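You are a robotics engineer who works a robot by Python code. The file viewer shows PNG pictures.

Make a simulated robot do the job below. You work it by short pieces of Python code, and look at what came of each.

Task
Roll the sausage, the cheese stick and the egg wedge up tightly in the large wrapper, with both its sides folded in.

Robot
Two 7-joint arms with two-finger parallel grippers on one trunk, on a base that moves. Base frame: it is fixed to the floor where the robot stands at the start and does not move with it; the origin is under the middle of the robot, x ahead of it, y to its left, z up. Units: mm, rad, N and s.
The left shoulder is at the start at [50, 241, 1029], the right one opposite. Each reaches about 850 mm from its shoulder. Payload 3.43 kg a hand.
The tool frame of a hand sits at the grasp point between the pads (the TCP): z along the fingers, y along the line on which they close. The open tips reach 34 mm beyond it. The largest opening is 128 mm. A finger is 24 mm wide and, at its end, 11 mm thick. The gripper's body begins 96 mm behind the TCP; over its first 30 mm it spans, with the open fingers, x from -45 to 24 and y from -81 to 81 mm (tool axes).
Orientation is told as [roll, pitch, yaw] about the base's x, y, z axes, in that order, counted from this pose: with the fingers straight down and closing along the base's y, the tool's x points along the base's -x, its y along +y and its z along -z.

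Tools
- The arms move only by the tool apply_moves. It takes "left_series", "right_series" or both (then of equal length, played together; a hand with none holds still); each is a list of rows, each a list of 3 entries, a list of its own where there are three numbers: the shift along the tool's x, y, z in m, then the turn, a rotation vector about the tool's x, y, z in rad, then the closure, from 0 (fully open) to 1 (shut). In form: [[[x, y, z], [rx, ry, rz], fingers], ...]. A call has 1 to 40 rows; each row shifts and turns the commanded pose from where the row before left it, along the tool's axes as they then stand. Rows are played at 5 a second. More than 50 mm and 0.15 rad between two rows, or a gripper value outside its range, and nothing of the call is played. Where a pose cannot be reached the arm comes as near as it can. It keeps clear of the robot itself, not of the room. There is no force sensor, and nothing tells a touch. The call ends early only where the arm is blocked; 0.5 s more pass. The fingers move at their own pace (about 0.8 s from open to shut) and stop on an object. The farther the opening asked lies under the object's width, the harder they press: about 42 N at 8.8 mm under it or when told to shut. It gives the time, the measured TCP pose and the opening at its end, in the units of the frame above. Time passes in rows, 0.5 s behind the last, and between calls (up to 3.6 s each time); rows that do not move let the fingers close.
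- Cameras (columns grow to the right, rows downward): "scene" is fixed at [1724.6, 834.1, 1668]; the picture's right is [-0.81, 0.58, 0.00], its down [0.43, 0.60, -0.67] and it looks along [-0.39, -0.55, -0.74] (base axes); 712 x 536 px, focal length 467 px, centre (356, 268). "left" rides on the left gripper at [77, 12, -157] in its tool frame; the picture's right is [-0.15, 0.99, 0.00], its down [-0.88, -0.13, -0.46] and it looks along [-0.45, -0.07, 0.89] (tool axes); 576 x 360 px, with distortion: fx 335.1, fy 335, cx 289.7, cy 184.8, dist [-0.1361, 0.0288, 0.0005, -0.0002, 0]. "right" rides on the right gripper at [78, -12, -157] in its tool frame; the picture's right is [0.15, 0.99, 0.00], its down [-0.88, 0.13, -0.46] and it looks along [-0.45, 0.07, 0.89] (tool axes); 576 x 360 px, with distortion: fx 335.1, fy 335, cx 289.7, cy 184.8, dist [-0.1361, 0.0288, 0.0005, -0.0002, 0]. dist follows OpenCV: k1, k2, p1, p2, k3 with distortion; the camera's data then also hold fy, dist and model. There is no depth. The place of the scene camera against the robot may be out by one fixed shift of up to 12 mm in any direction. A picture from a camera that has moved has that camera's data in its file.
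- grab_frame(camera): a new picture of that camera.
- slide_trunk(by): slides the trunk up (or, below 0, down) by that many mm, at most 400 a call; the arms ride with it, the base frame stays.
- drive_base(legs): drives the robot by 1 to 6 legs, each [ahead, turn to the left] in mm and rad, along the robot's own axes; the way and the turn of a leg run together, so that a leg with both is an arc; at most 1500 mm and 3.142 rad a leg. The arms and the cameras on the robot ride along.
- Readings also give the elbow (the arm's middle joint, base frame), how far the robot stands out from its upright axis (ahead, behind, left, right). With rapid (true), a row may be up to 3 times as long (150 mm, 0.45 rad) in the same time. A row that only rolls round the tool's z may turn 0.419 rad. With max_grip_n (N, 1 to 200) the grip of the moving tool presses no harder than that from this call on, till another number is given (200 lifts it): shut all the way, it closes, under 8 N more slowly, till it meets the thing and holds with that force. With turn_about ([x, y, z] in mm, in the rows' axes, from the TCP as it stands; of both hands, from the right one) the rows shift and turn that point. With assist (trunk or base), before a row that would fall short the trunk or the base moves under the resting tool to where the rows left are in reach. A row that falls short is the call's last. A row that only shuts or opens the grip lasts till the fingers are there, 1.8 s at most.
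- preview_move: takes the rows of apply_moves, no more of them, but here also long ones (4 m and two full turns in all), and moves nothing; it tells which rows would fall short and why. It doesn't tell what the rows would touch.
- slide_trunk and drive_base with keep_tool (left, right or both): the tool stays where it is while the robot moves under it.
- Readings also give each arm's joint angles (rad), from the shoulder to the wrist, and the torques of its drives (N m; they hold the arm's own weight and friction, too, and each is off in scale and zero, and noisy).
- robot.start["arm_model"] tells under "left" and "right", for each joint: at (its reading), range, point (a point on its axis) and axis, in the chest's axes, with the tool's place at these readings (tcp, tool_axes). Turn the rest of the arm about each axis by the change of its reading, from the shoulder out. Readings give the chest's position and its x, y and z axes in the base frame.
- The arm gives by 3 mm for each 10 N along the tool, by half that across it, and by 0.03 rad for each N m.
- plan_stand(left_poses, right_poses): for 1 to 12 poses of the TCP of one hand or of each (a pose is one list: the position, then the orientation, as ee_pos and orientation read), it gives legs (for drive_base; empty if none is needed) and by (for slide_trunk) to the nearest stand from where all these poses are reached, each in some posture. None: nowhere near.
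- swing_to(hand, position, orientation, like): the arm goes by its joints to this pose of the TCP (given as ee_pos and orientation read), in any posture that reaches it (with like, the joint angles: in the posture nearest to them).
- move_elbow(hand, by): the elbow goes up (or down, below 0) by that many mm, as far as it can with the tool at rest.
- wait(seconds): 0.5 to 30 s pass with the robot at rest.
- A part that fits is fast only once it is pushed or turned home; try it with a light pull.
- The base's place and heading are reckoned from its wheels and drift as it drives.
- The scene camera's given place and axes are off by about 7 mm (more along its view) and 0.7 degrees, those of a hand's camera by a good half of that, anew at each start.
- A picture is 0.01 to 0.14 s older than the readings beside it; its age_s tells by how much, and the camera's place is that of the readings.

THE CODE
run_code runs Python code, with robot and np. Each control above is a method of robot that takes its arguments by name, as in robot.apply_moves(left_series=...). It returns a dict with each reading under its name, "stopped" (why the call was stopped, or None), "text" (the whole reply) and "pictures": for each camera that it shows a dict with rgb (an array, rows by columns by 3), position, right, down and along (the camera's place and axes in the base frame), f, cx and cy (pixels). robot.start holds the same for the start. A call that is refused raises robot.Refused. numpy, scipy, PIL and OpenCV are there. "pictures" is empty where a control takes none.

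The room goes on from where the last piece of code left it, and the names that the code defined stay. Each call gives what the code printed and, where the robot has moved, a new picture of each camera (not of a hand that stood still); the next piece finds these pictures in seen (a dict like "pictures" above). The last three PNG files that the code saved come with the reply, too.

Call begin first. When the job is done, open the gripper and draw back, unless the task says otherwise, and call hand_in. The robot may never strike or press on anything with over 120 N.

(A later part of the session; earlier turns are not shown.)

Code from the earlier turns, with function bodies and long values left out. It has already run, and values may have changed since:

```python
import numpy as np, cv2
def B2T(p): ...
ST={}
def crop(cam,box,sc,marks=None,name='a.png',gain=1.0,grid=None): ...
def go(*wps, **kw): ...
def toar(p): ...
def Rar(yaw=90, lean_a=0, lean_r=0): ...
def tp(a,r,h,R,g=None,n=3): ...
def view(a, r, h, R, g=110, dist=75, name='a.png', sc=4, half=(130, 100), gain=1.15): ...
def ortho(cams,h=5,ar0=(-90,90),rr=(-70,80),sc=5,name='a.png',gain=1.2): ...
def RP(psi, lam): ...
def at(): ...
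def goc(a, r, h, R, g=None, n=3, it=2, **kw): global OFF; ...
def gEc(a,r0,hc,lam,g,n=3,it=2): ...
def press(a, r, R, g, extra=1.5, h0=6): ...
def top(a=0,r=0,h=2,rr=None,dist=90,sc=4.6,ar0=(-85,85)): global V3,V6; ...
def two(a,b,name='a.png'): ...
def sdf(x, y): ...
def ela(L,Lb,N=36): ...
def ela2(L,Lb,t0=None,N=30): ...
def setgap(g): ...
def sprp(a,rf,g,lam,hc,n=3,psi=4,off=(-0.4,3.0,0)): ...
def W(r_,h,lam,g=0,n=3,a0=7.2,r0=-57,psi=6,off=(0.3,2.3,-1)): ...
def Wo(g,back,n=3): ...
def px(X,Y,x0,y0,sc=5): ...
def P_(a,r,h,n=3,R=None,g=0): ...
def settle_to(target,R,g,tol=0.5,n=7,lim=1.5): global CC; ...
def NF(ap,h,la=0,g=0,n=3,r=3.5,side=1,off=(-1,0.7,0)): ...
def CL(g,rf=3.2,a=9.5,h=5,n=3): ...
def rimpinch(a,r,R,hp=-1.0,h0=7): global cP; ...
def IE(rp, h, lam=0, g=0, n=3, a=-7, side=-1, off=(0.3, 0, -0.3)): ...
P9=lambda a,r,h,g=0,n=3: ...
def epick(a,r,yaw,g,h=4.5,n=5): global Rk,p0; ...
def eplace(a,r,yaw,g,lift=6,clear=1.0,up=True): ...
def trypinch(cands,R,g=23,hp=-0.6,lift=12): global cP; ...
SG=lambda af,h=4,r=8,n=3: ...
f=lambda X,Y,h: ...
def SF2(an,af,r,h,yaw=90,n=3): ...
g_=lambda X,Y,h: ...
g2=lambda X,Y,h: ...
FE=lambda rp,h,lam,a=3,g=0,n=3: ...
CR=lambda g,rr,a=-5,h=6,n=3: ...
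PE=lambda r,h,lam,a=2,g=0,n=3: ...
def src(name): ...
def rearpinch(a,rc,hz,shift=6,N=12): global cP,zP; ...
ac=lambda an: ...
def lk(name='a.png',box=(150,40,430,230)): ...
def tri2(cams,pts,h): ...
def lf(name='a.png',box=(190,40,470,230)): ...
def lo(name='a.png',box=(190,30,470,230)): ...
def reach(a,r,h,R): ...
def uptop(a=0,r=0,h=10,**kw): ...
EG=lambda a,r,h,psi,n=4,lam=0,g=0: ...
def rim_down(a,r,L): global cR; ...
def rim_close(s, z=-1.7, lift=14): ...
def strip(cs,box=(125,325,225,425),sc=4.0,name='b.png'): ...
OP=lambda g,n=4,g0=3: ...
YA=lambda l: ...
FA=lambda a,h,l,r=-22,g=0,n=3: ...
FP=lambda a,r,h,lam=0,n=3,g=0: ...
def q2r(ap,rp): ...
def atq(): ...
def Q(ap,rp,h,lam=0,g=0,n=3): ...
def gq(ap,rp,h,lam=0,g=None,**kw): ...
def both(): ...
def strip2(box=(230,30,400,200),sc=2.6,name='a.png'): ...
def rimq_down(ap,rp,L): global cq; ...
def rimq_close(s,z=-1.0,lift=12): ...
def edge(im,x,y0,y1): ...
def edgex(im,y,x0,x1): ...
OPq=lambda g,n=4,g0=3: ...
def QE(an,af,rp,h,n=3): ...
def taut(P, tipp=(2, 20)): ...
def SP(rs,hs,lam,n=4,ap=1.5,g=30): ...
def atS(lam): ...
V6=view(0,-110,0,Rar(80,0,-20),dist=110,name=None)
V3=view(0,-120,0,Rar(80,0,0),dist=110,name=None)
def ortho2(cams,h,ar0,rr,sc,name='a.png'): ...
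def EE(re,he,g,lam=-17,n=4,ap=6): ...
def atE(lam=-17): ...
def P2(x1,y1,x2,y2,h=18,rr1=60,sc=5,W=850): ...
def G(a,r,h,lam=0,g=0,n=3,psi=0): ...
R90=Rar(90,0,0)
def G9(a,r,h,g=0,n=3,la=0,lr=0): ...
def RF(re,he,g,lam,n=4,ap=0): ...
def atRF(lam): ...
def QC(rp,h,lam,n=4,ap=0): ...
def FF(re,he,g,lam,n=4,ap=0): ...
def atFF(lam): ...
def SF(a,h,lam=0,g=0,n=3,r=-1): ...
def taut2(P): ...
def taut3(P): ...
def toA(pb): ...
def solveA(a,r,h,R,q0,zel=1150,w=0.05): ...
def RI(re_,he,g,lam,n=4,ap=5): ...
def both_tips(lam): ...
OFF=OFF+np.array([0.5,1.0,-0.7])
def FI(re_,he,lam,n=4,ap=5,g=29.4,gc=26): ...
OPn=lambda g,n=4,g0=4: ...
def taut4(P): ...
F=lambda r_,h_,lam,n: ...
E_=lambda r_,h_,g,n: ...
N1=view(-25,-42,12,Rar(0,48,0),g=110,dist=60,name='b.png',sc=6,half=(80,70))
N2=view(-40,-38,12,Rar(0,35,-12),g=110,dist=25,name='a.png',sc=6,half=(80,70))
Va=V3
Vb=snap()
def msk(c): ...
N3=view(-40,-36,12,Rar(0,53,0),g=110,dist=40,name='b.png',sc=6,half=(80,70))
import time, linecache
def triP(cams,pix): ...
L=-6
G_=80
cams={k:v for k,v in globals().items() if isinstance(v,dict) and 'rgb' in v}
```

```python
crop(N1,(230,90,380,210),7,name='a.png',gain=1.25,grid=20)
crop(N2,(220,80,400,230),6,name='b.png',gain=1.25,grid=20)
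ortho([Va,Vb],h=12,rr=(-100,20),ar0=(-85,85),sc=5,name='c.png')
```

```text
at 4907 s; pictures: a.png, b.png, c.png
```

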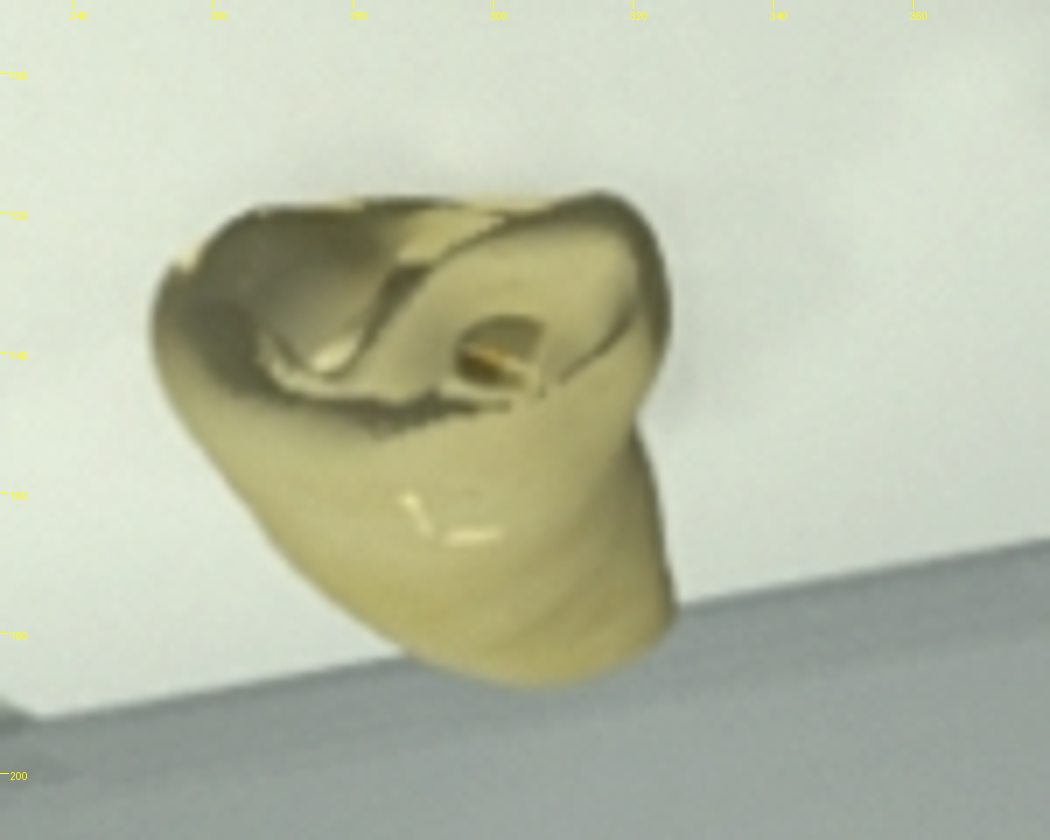

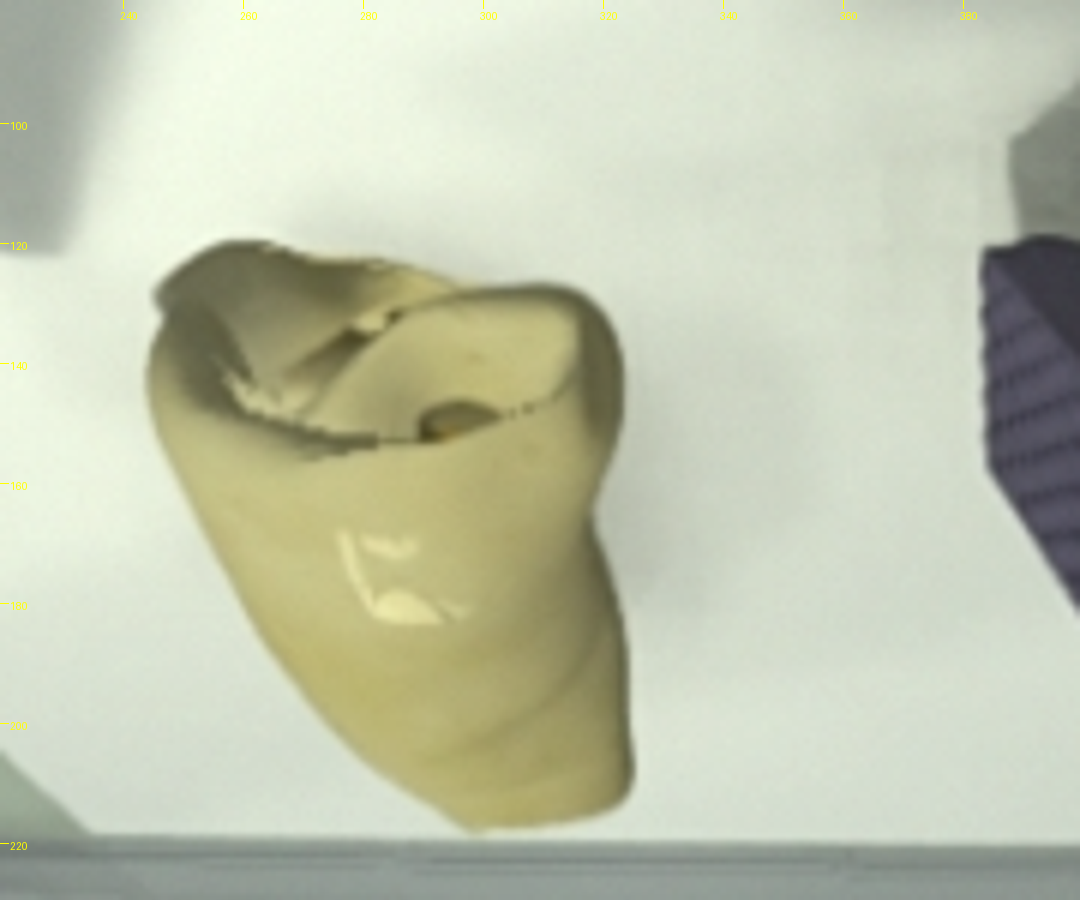

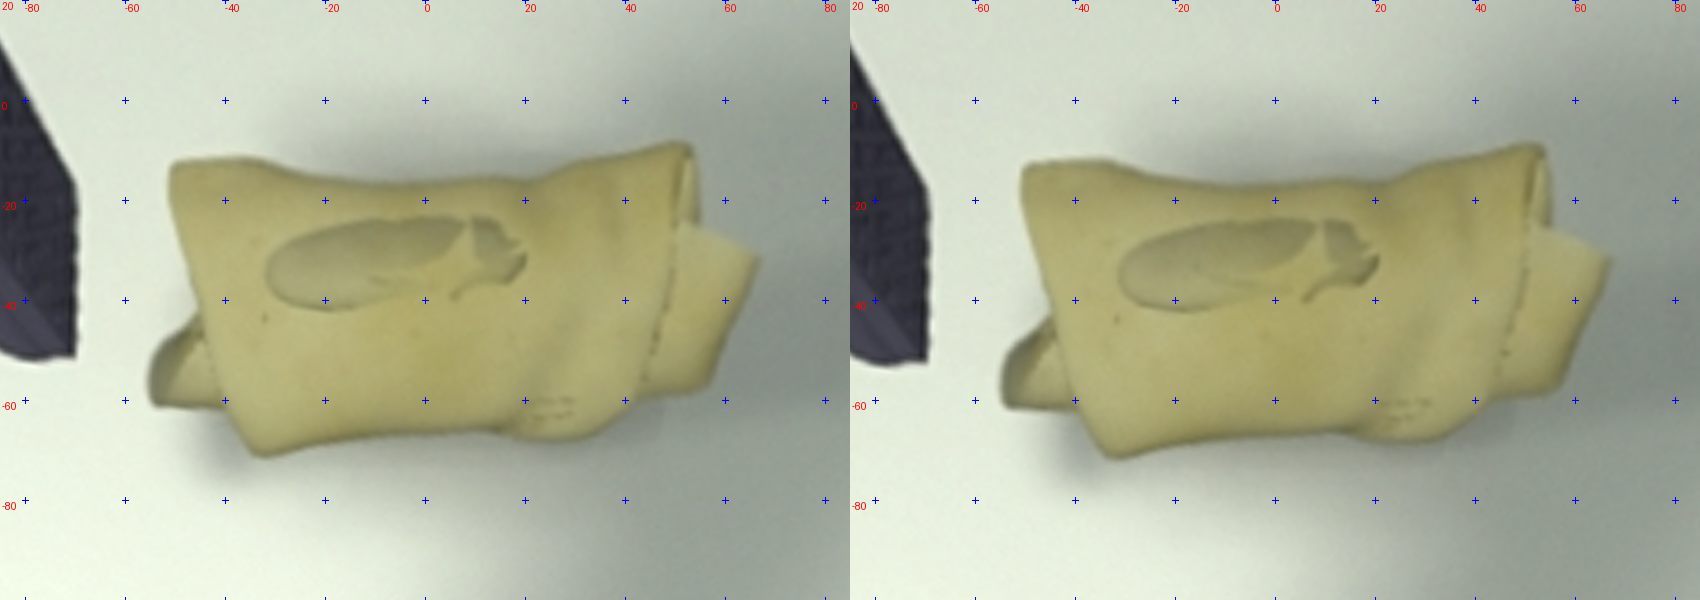

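```python
print(src('G9')[1])
go(tp(0,2,70,R90,20,5),quiet=True,astep=0.14,max_grip_n=200);setgap(0);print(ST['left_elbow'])
goc(-0.5,3,25,R90,0,n=4,it=2)
goc(-0.5,3,9,R90,0,n=4,it=2)
cs=[];ls=[]
go(G9(-0.5,3,3,0,3),quiet=True);print(at());both()
go(G9(12,3,3,0,4),quiet=True);print(at());both()
go(G9(24,2,7,0,4),quiet=True);print(at());both()
strip(ls,box=(190,40,430,260),sc=2.5,name='a.png');strip(cs,box=(120,320,230,425),name='b.png',sc=5)
```

```text
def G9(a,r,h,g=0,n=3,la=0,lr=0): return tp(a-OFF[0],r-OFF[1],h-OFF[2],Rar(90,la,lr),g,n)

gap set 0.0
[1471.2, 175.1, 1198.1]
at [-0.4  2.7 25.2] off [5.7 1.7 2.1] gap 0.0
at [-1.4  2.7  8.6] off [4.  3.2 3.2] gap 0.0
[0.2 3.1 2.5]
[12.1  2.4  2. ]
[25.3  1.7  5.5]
at 4915 s; pictures: scene, left, a.png, b.png
```

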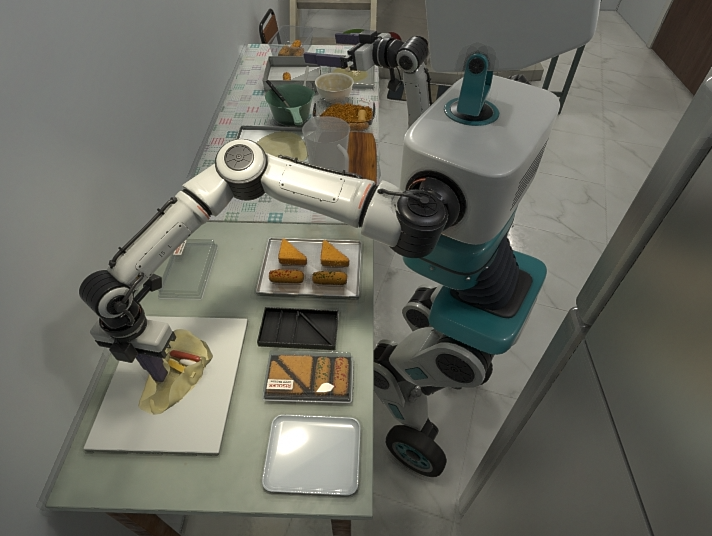

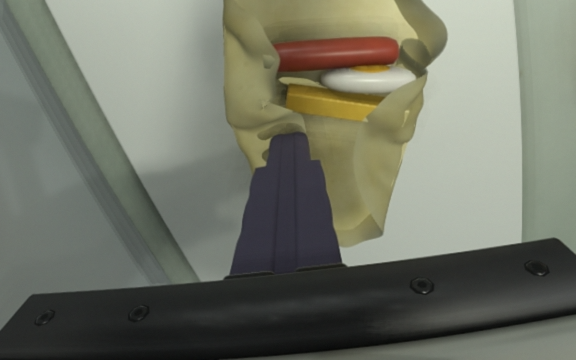

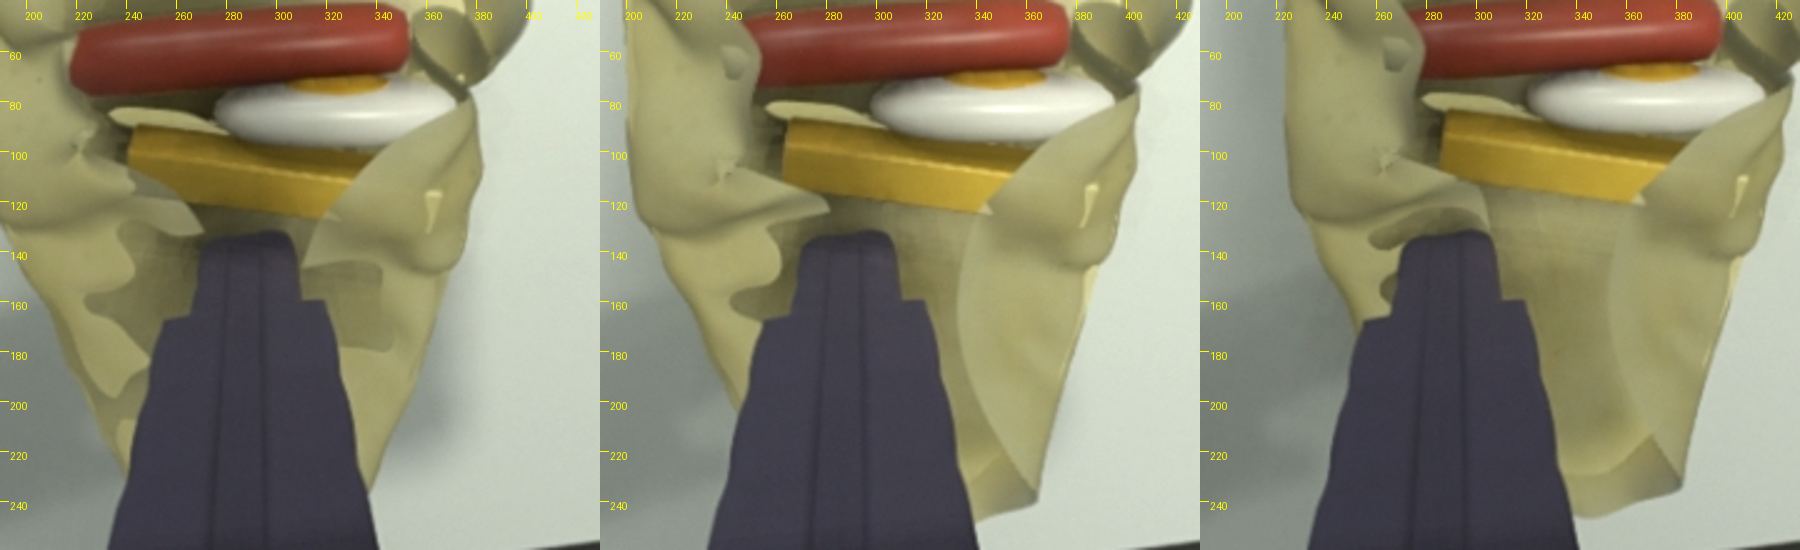

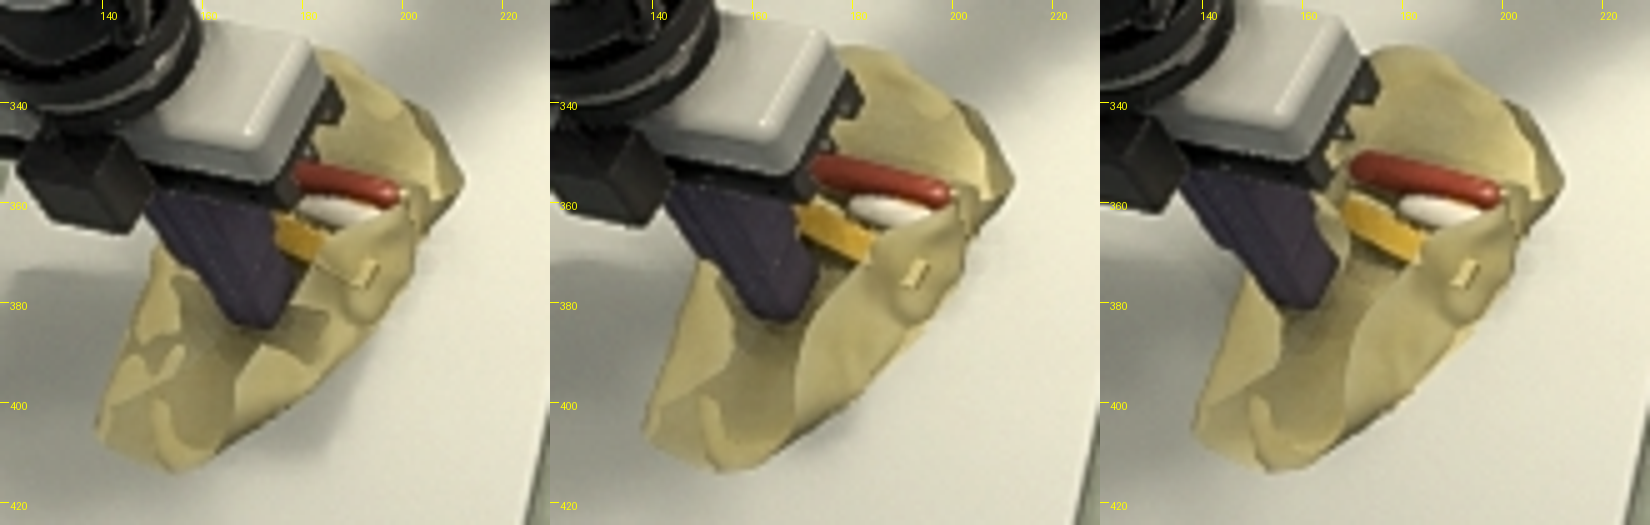

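```python
go(G9(24,2,40,0,4),quiet=True)
uptop(2,-35,h=9,rr=(-125,85),ar0=(-80,80),sc=4.6)
B3=view(15,-35,10,Rar(90,22,0),g=110,dist=45,name='b.png',sc=5,half=(135,90));print(ST['left_elbow'])
```

```text
[1412.8, 157.7, 1234.1]
at 4922 s; pictures: scene, left, a.png, b.png
```

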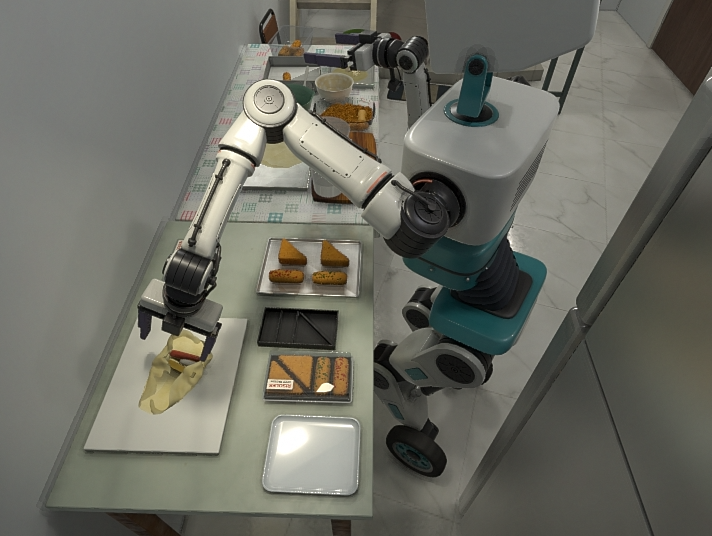

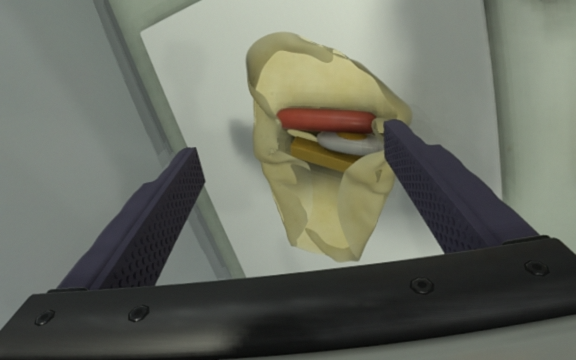

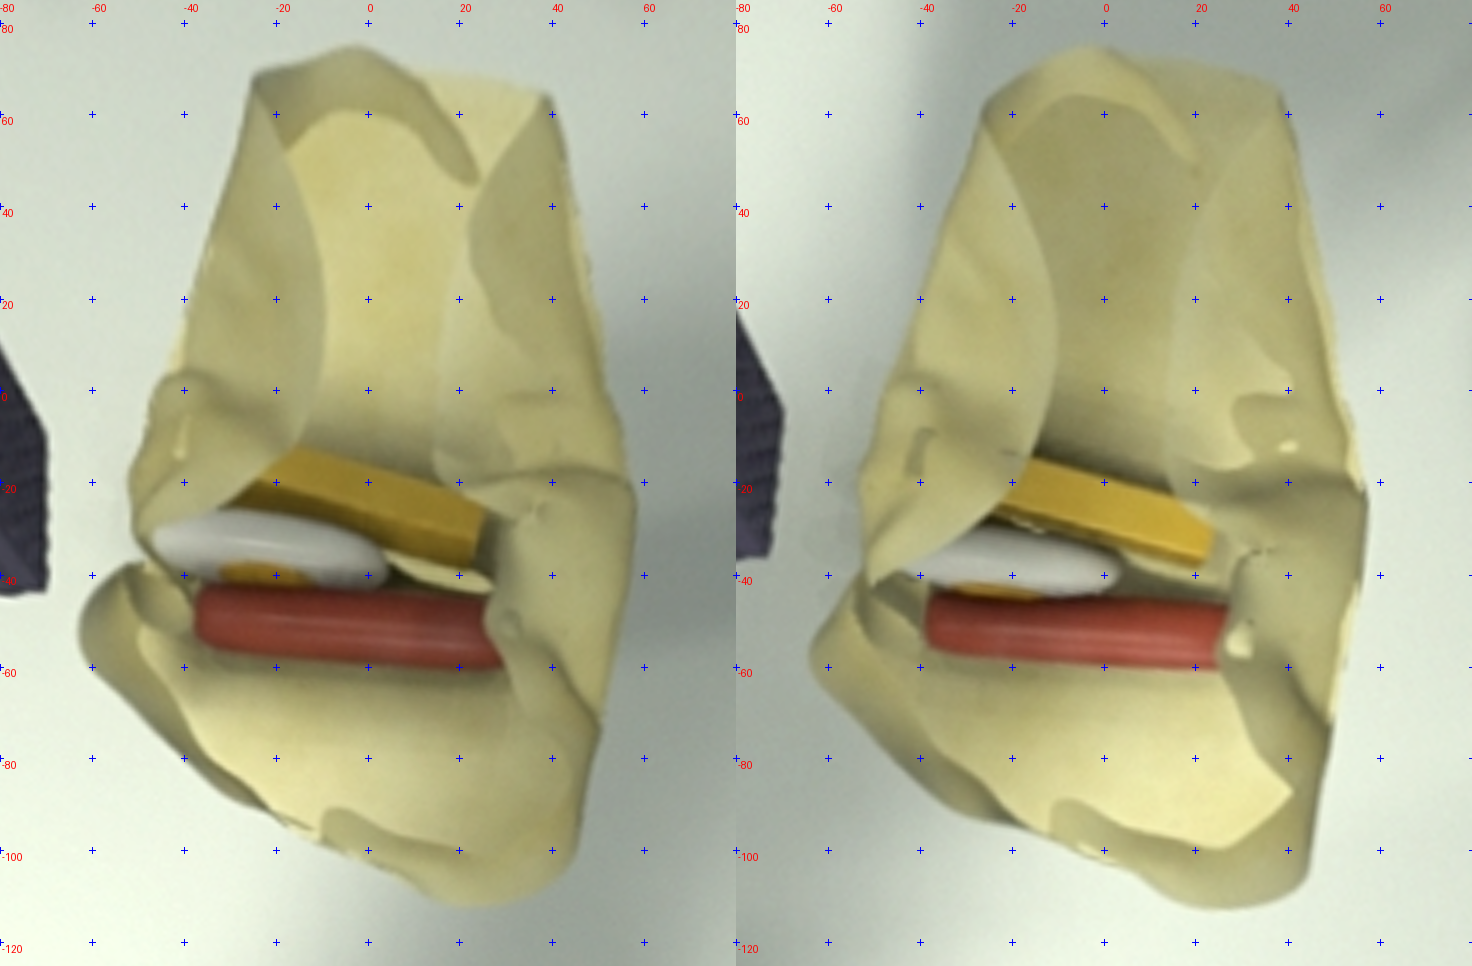

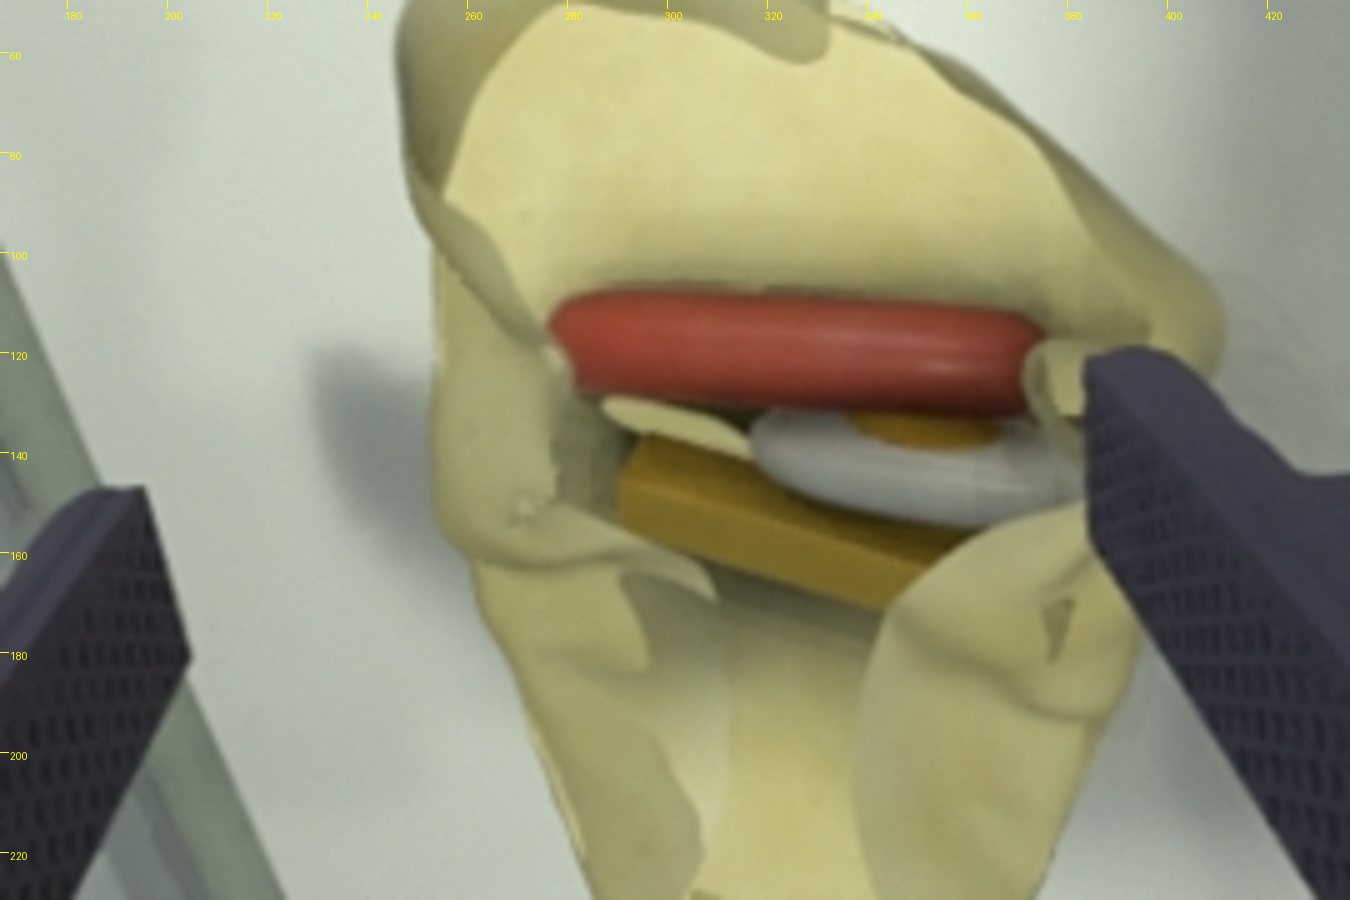

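```python
O=np.array([13.,-51.3]);PSI=-5
go(tp(13,-55,80,R90,40,5),quiet=True,astep=0.14,max_grip_n=200)
go(tp(13,-57,55,RP(PSI,0),26,7),quiet=True,astep=0.14);setgap(26);print(ST['left_elbow'])
gq(0,6.5-13,34,0,26,n=3,it=2)
gq(0,6.5-13,21,0,26,n=3,it=2)
cs=[];ls=[];both()
go(RI(5.5,16,26,0,3,0),RI(2.5,13,26,0,4,0),quiet=True);both_tips(0);both()
go(RI(1,9,26,0,4,0),quiet=True);both_tips(0);both()
strip(ls,box=(200,30,400,220),sc=3,name='a.png');strip(cs,box=(140,315,230,405),name='b.png',sc=5.5)
```

```text
gap set 25.7
[1447.4, 171.6, 1231.8]
at [ 13.5 -58.2  33.8] off [6.1 4.3 2.4] gap 25.7
 q [ 1.1 -6.8 33.8]
at [ 11.9 -58.3  22. ] off [5.5 3.  2.6] gap 25.7
 q [-0.5 -7.1 22. ]
a 0.7 front [-22.   12.7] rear [ 3.6 12.7] gap 25.7 elbow z 1214.3
a -0.2 front [-23.8   8.4] rear [1.8 8.4] gap 25.7 elbow z 1211.9
at 4933 s; pictures: scene, left, a.png, b.png
```

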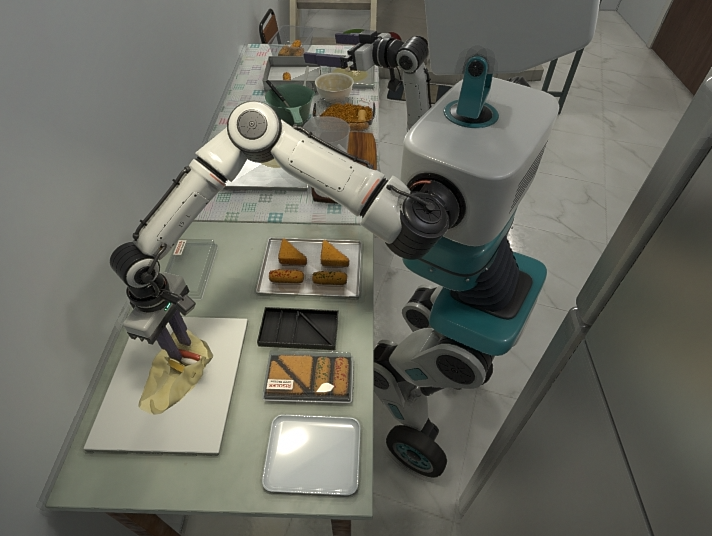

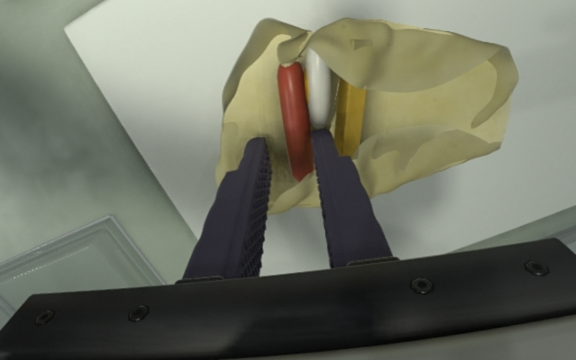

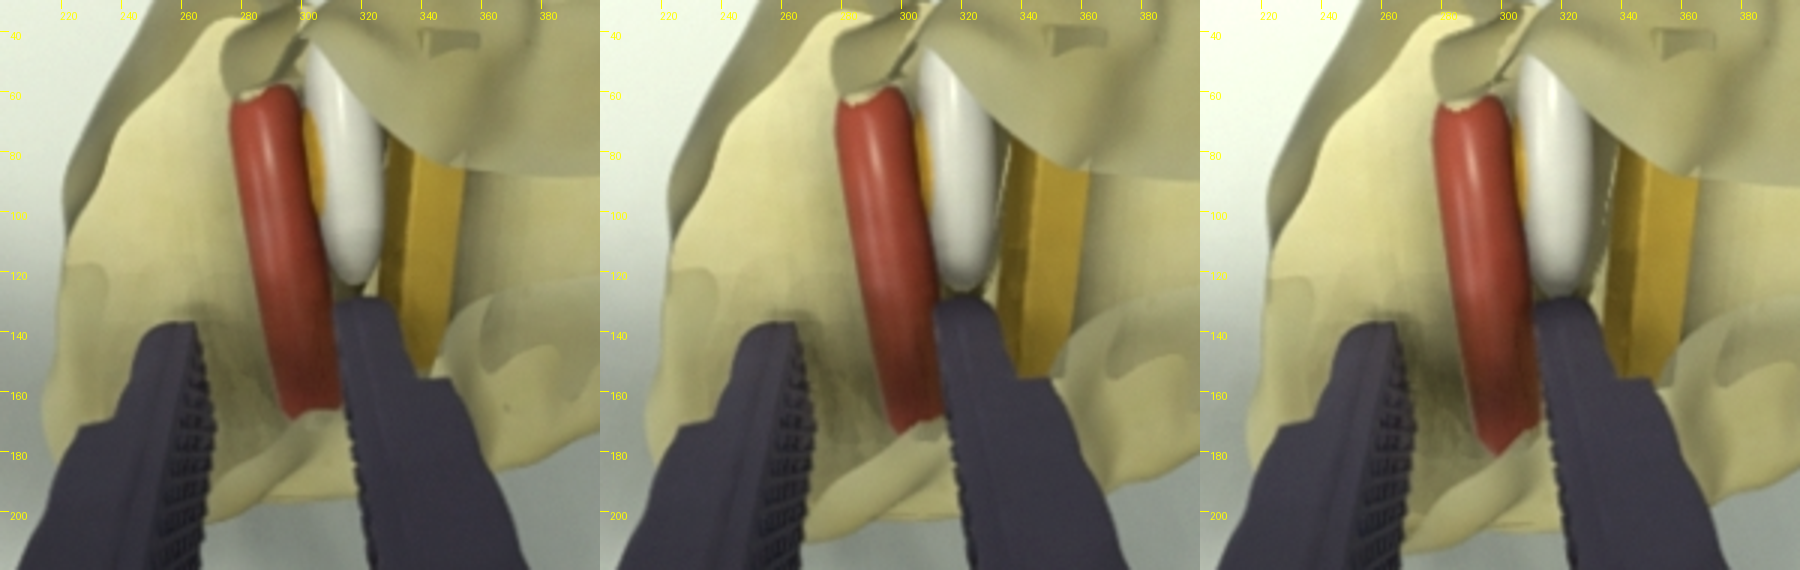

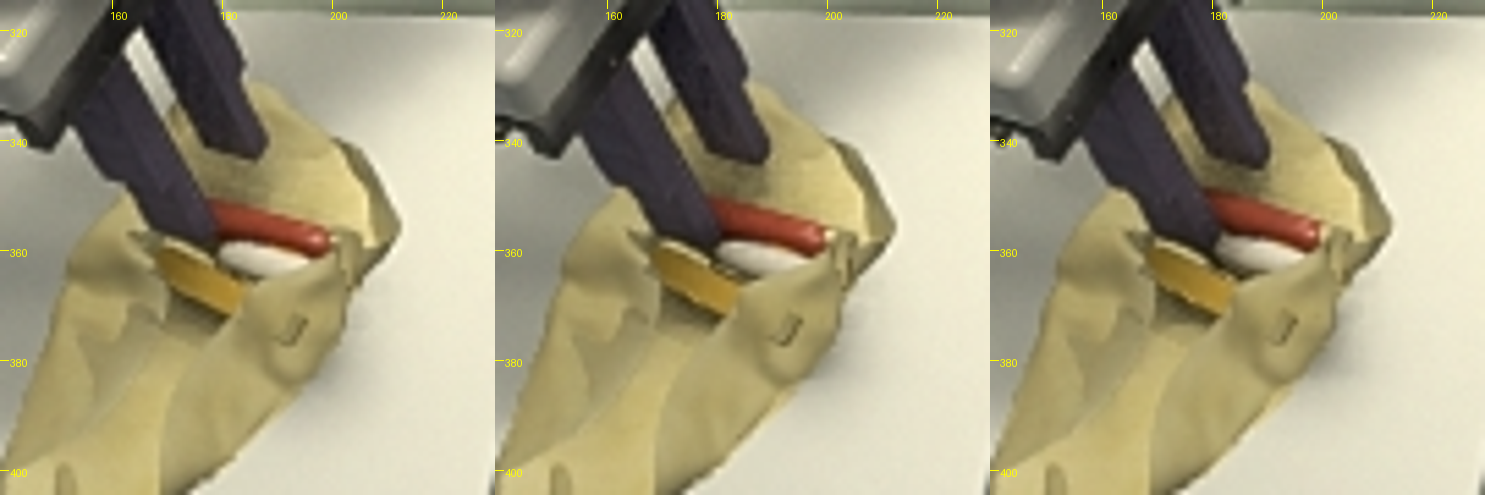

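```python
cs=[];ls=[]
go(RI(1,5,26,0,3,0),quiet=True);both_tips(0)
go(RI(1,5,20,0,3,0),RI(1,5,16,0,3,0),quiet=True,max_grip_n=4)
go(Q(0,-6.5,5,0,9,3),Q(0,-6.5,5,0,9,4),quiet=True,max_grip_n=4);both_tips(0);both()
go(Q(0,-14,7,0,9,4),quiet=True);both_tips(0);both()
go(Q(-4,-20,14,0,9,4),Q(-8,-20,32,0,9,4),quiet=True);both_tips(0);both()
strip(ls,box=(200,20,420,220),sc=2.7,name='a.png');strip(cs,box=(140,310,230,400),name='b.png',sc=5.5)
```

```text
a 0.3 front [-22.8   5.3] rear [2.8 5.3] gap 25.7 elbow z 1211.4
a -0.3 front [-14.7   5.3] rear [-0.1  5.3] gap 14.6 elbow z 1208.7
a 0.1 front [-20.    6.9] rear [-5.4  6.9] gap 14.6 elbow z 1207.1
a -8.8 front [-26.6  32.4] rear [-12.   32.4] gap 14.6 elbow z 1232.6
at 4941 s; pictures: scene, left, a.png, b.png
```

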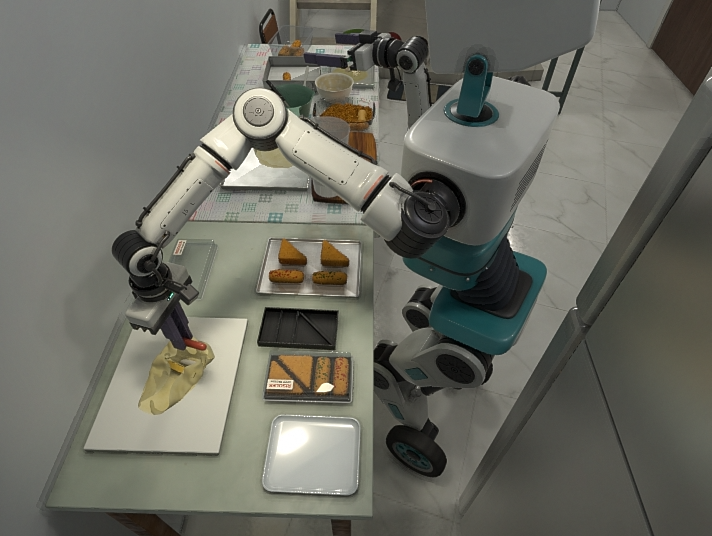

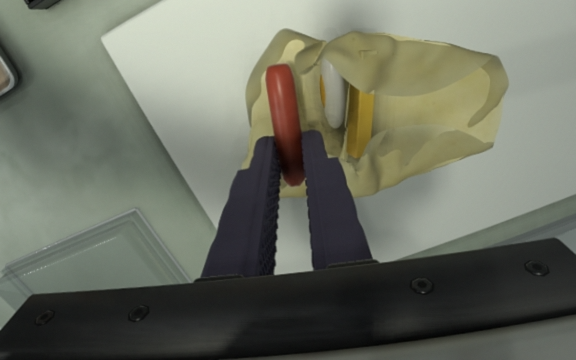

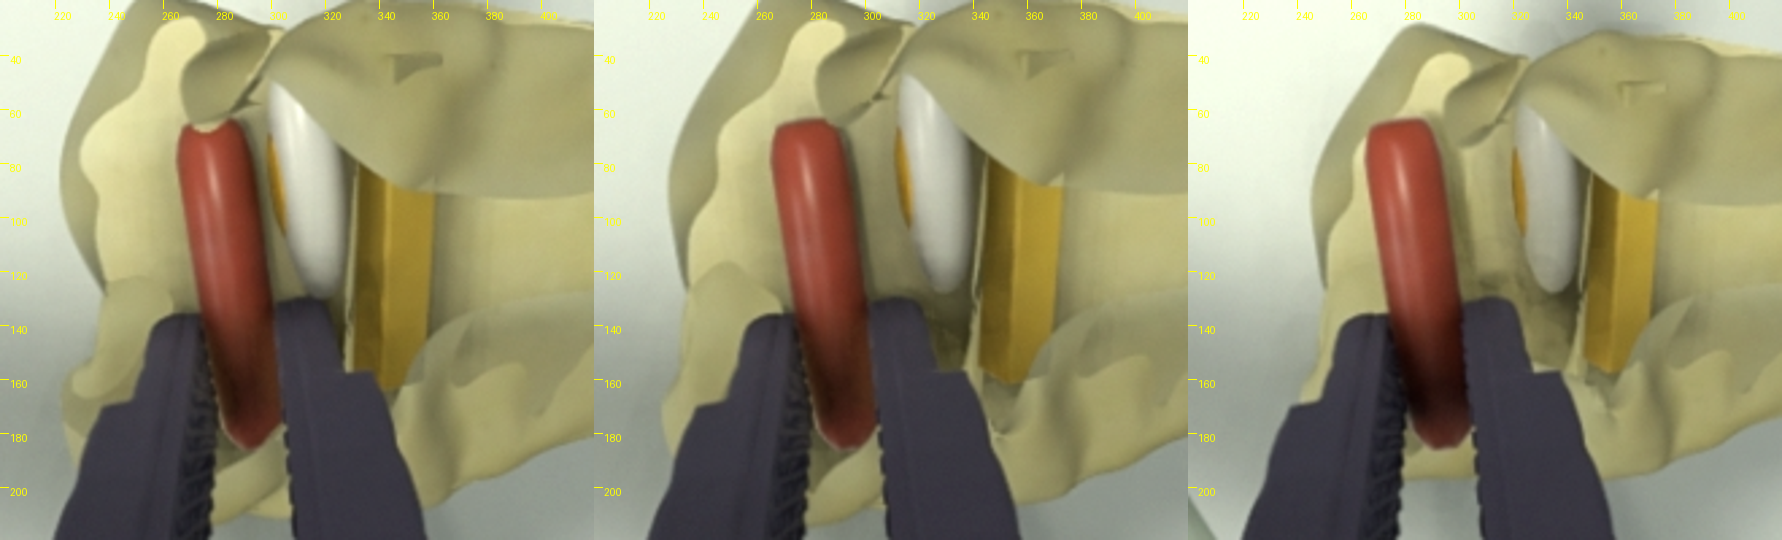

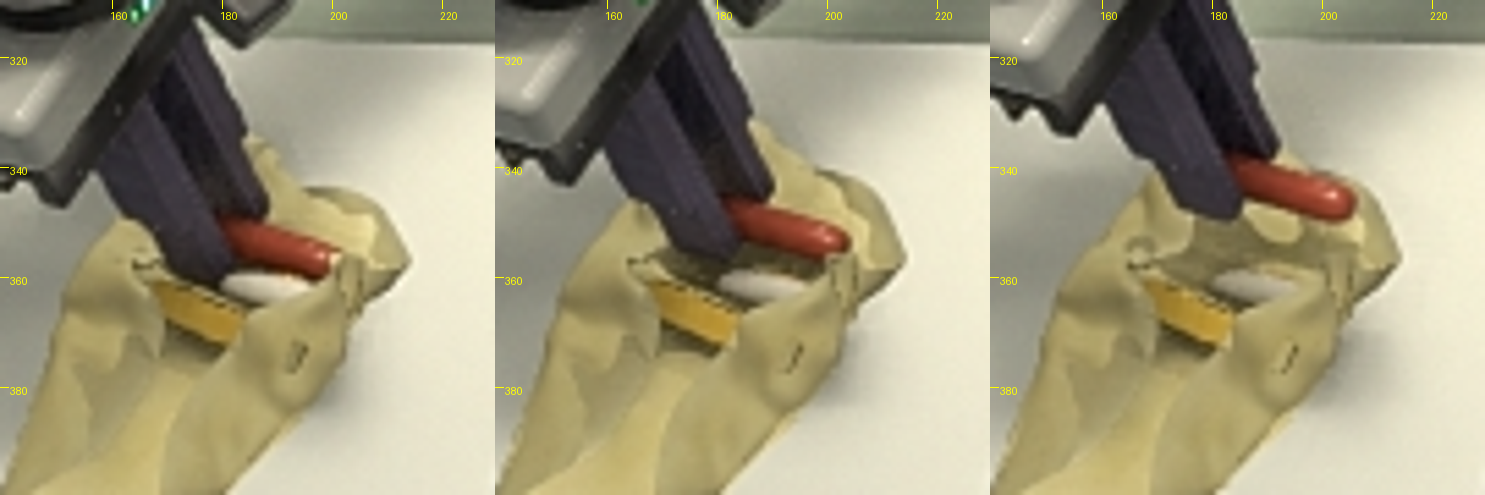

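```python
go(G(-10,-60,48,0,9,4,-5),G(-55,105,48,0,9,10,0),quiet=True);print(at(),ST['left_finger_gap'])
c=np.array([-55,105,14.]);go(G(*c,0,9,4,0),quiet=True);OFF=OFF+at()-c;print(at(),OFF)
go(G(-55,105,7,0,9,3,0),G(-55,105,4,0,9,3,0),quiet=True);print(at())
go(G(-55,105,4,0,20,4,0),G(-55,105,4,0,28,3,0),quiet=True,max_grip_n=20);print(at(),ST['left_finger_gap'])
go(G(-55,105,45,0,28,4,0),quiet=True)
uptop(0,-30,h=9,rr=(-125,125),ar0=(-110,80),sc=3.9)
```

```text
[-54.9 105.3  46.6] 14.6
[-55.9 104.5  13.7] [4.59 2.46 2.33]
[-54.4 106.3   4.7]
[-54.5 106.1   4.4] 28.1
at 4957 s; pictures: scene, left, a.png
```

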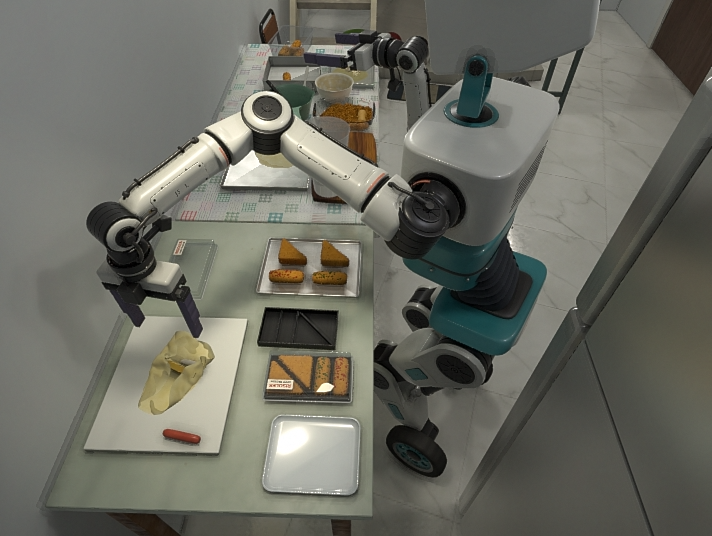

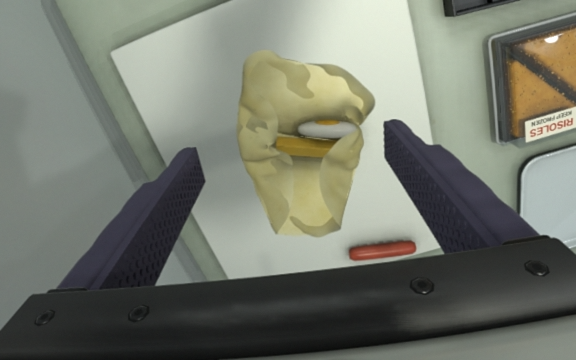

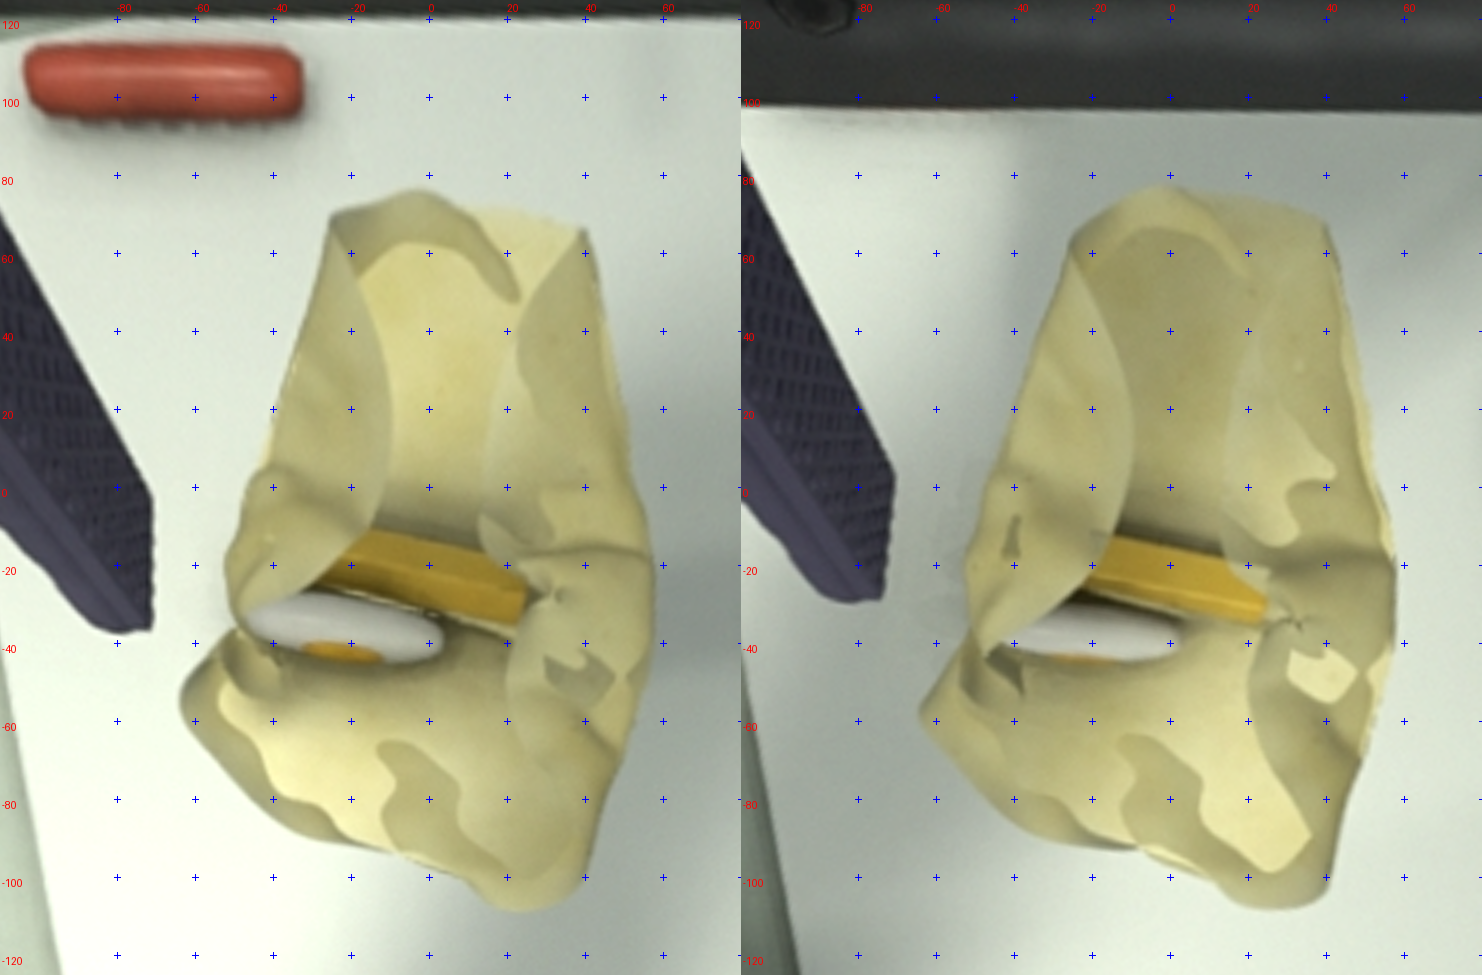

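```python
T3_,T6_=V3,V6
go(tp(0,-40,110,Rar(0,0,0),110,8),quiet=True,astep=0.14)
N1=view(0,-45,8,Rar(0,40,0),g=110,dist=60,name='a.png',sc=4.5,half=(150,100));print(ST['left_elbow'])
go(tp(0,-40,110,Rar(0,0,0),110,7),quiet=True,astep=0.14)
go(tp(0,-40,110,Rar(90,0,0),110,8),quiet=True,astep=0.14)
B1=view(0,-45,8,Rar(90,0,-35),g=110,dist=45,name='b.png',sc=5,half=(130,90));print(ST['left_elbow'])
```

```text
[1488.9, 270.2, 1308.7]
[1578.3, 278.9, 1170.2]
at 4967 s; pictures: scene, left, a.png, b.png
```

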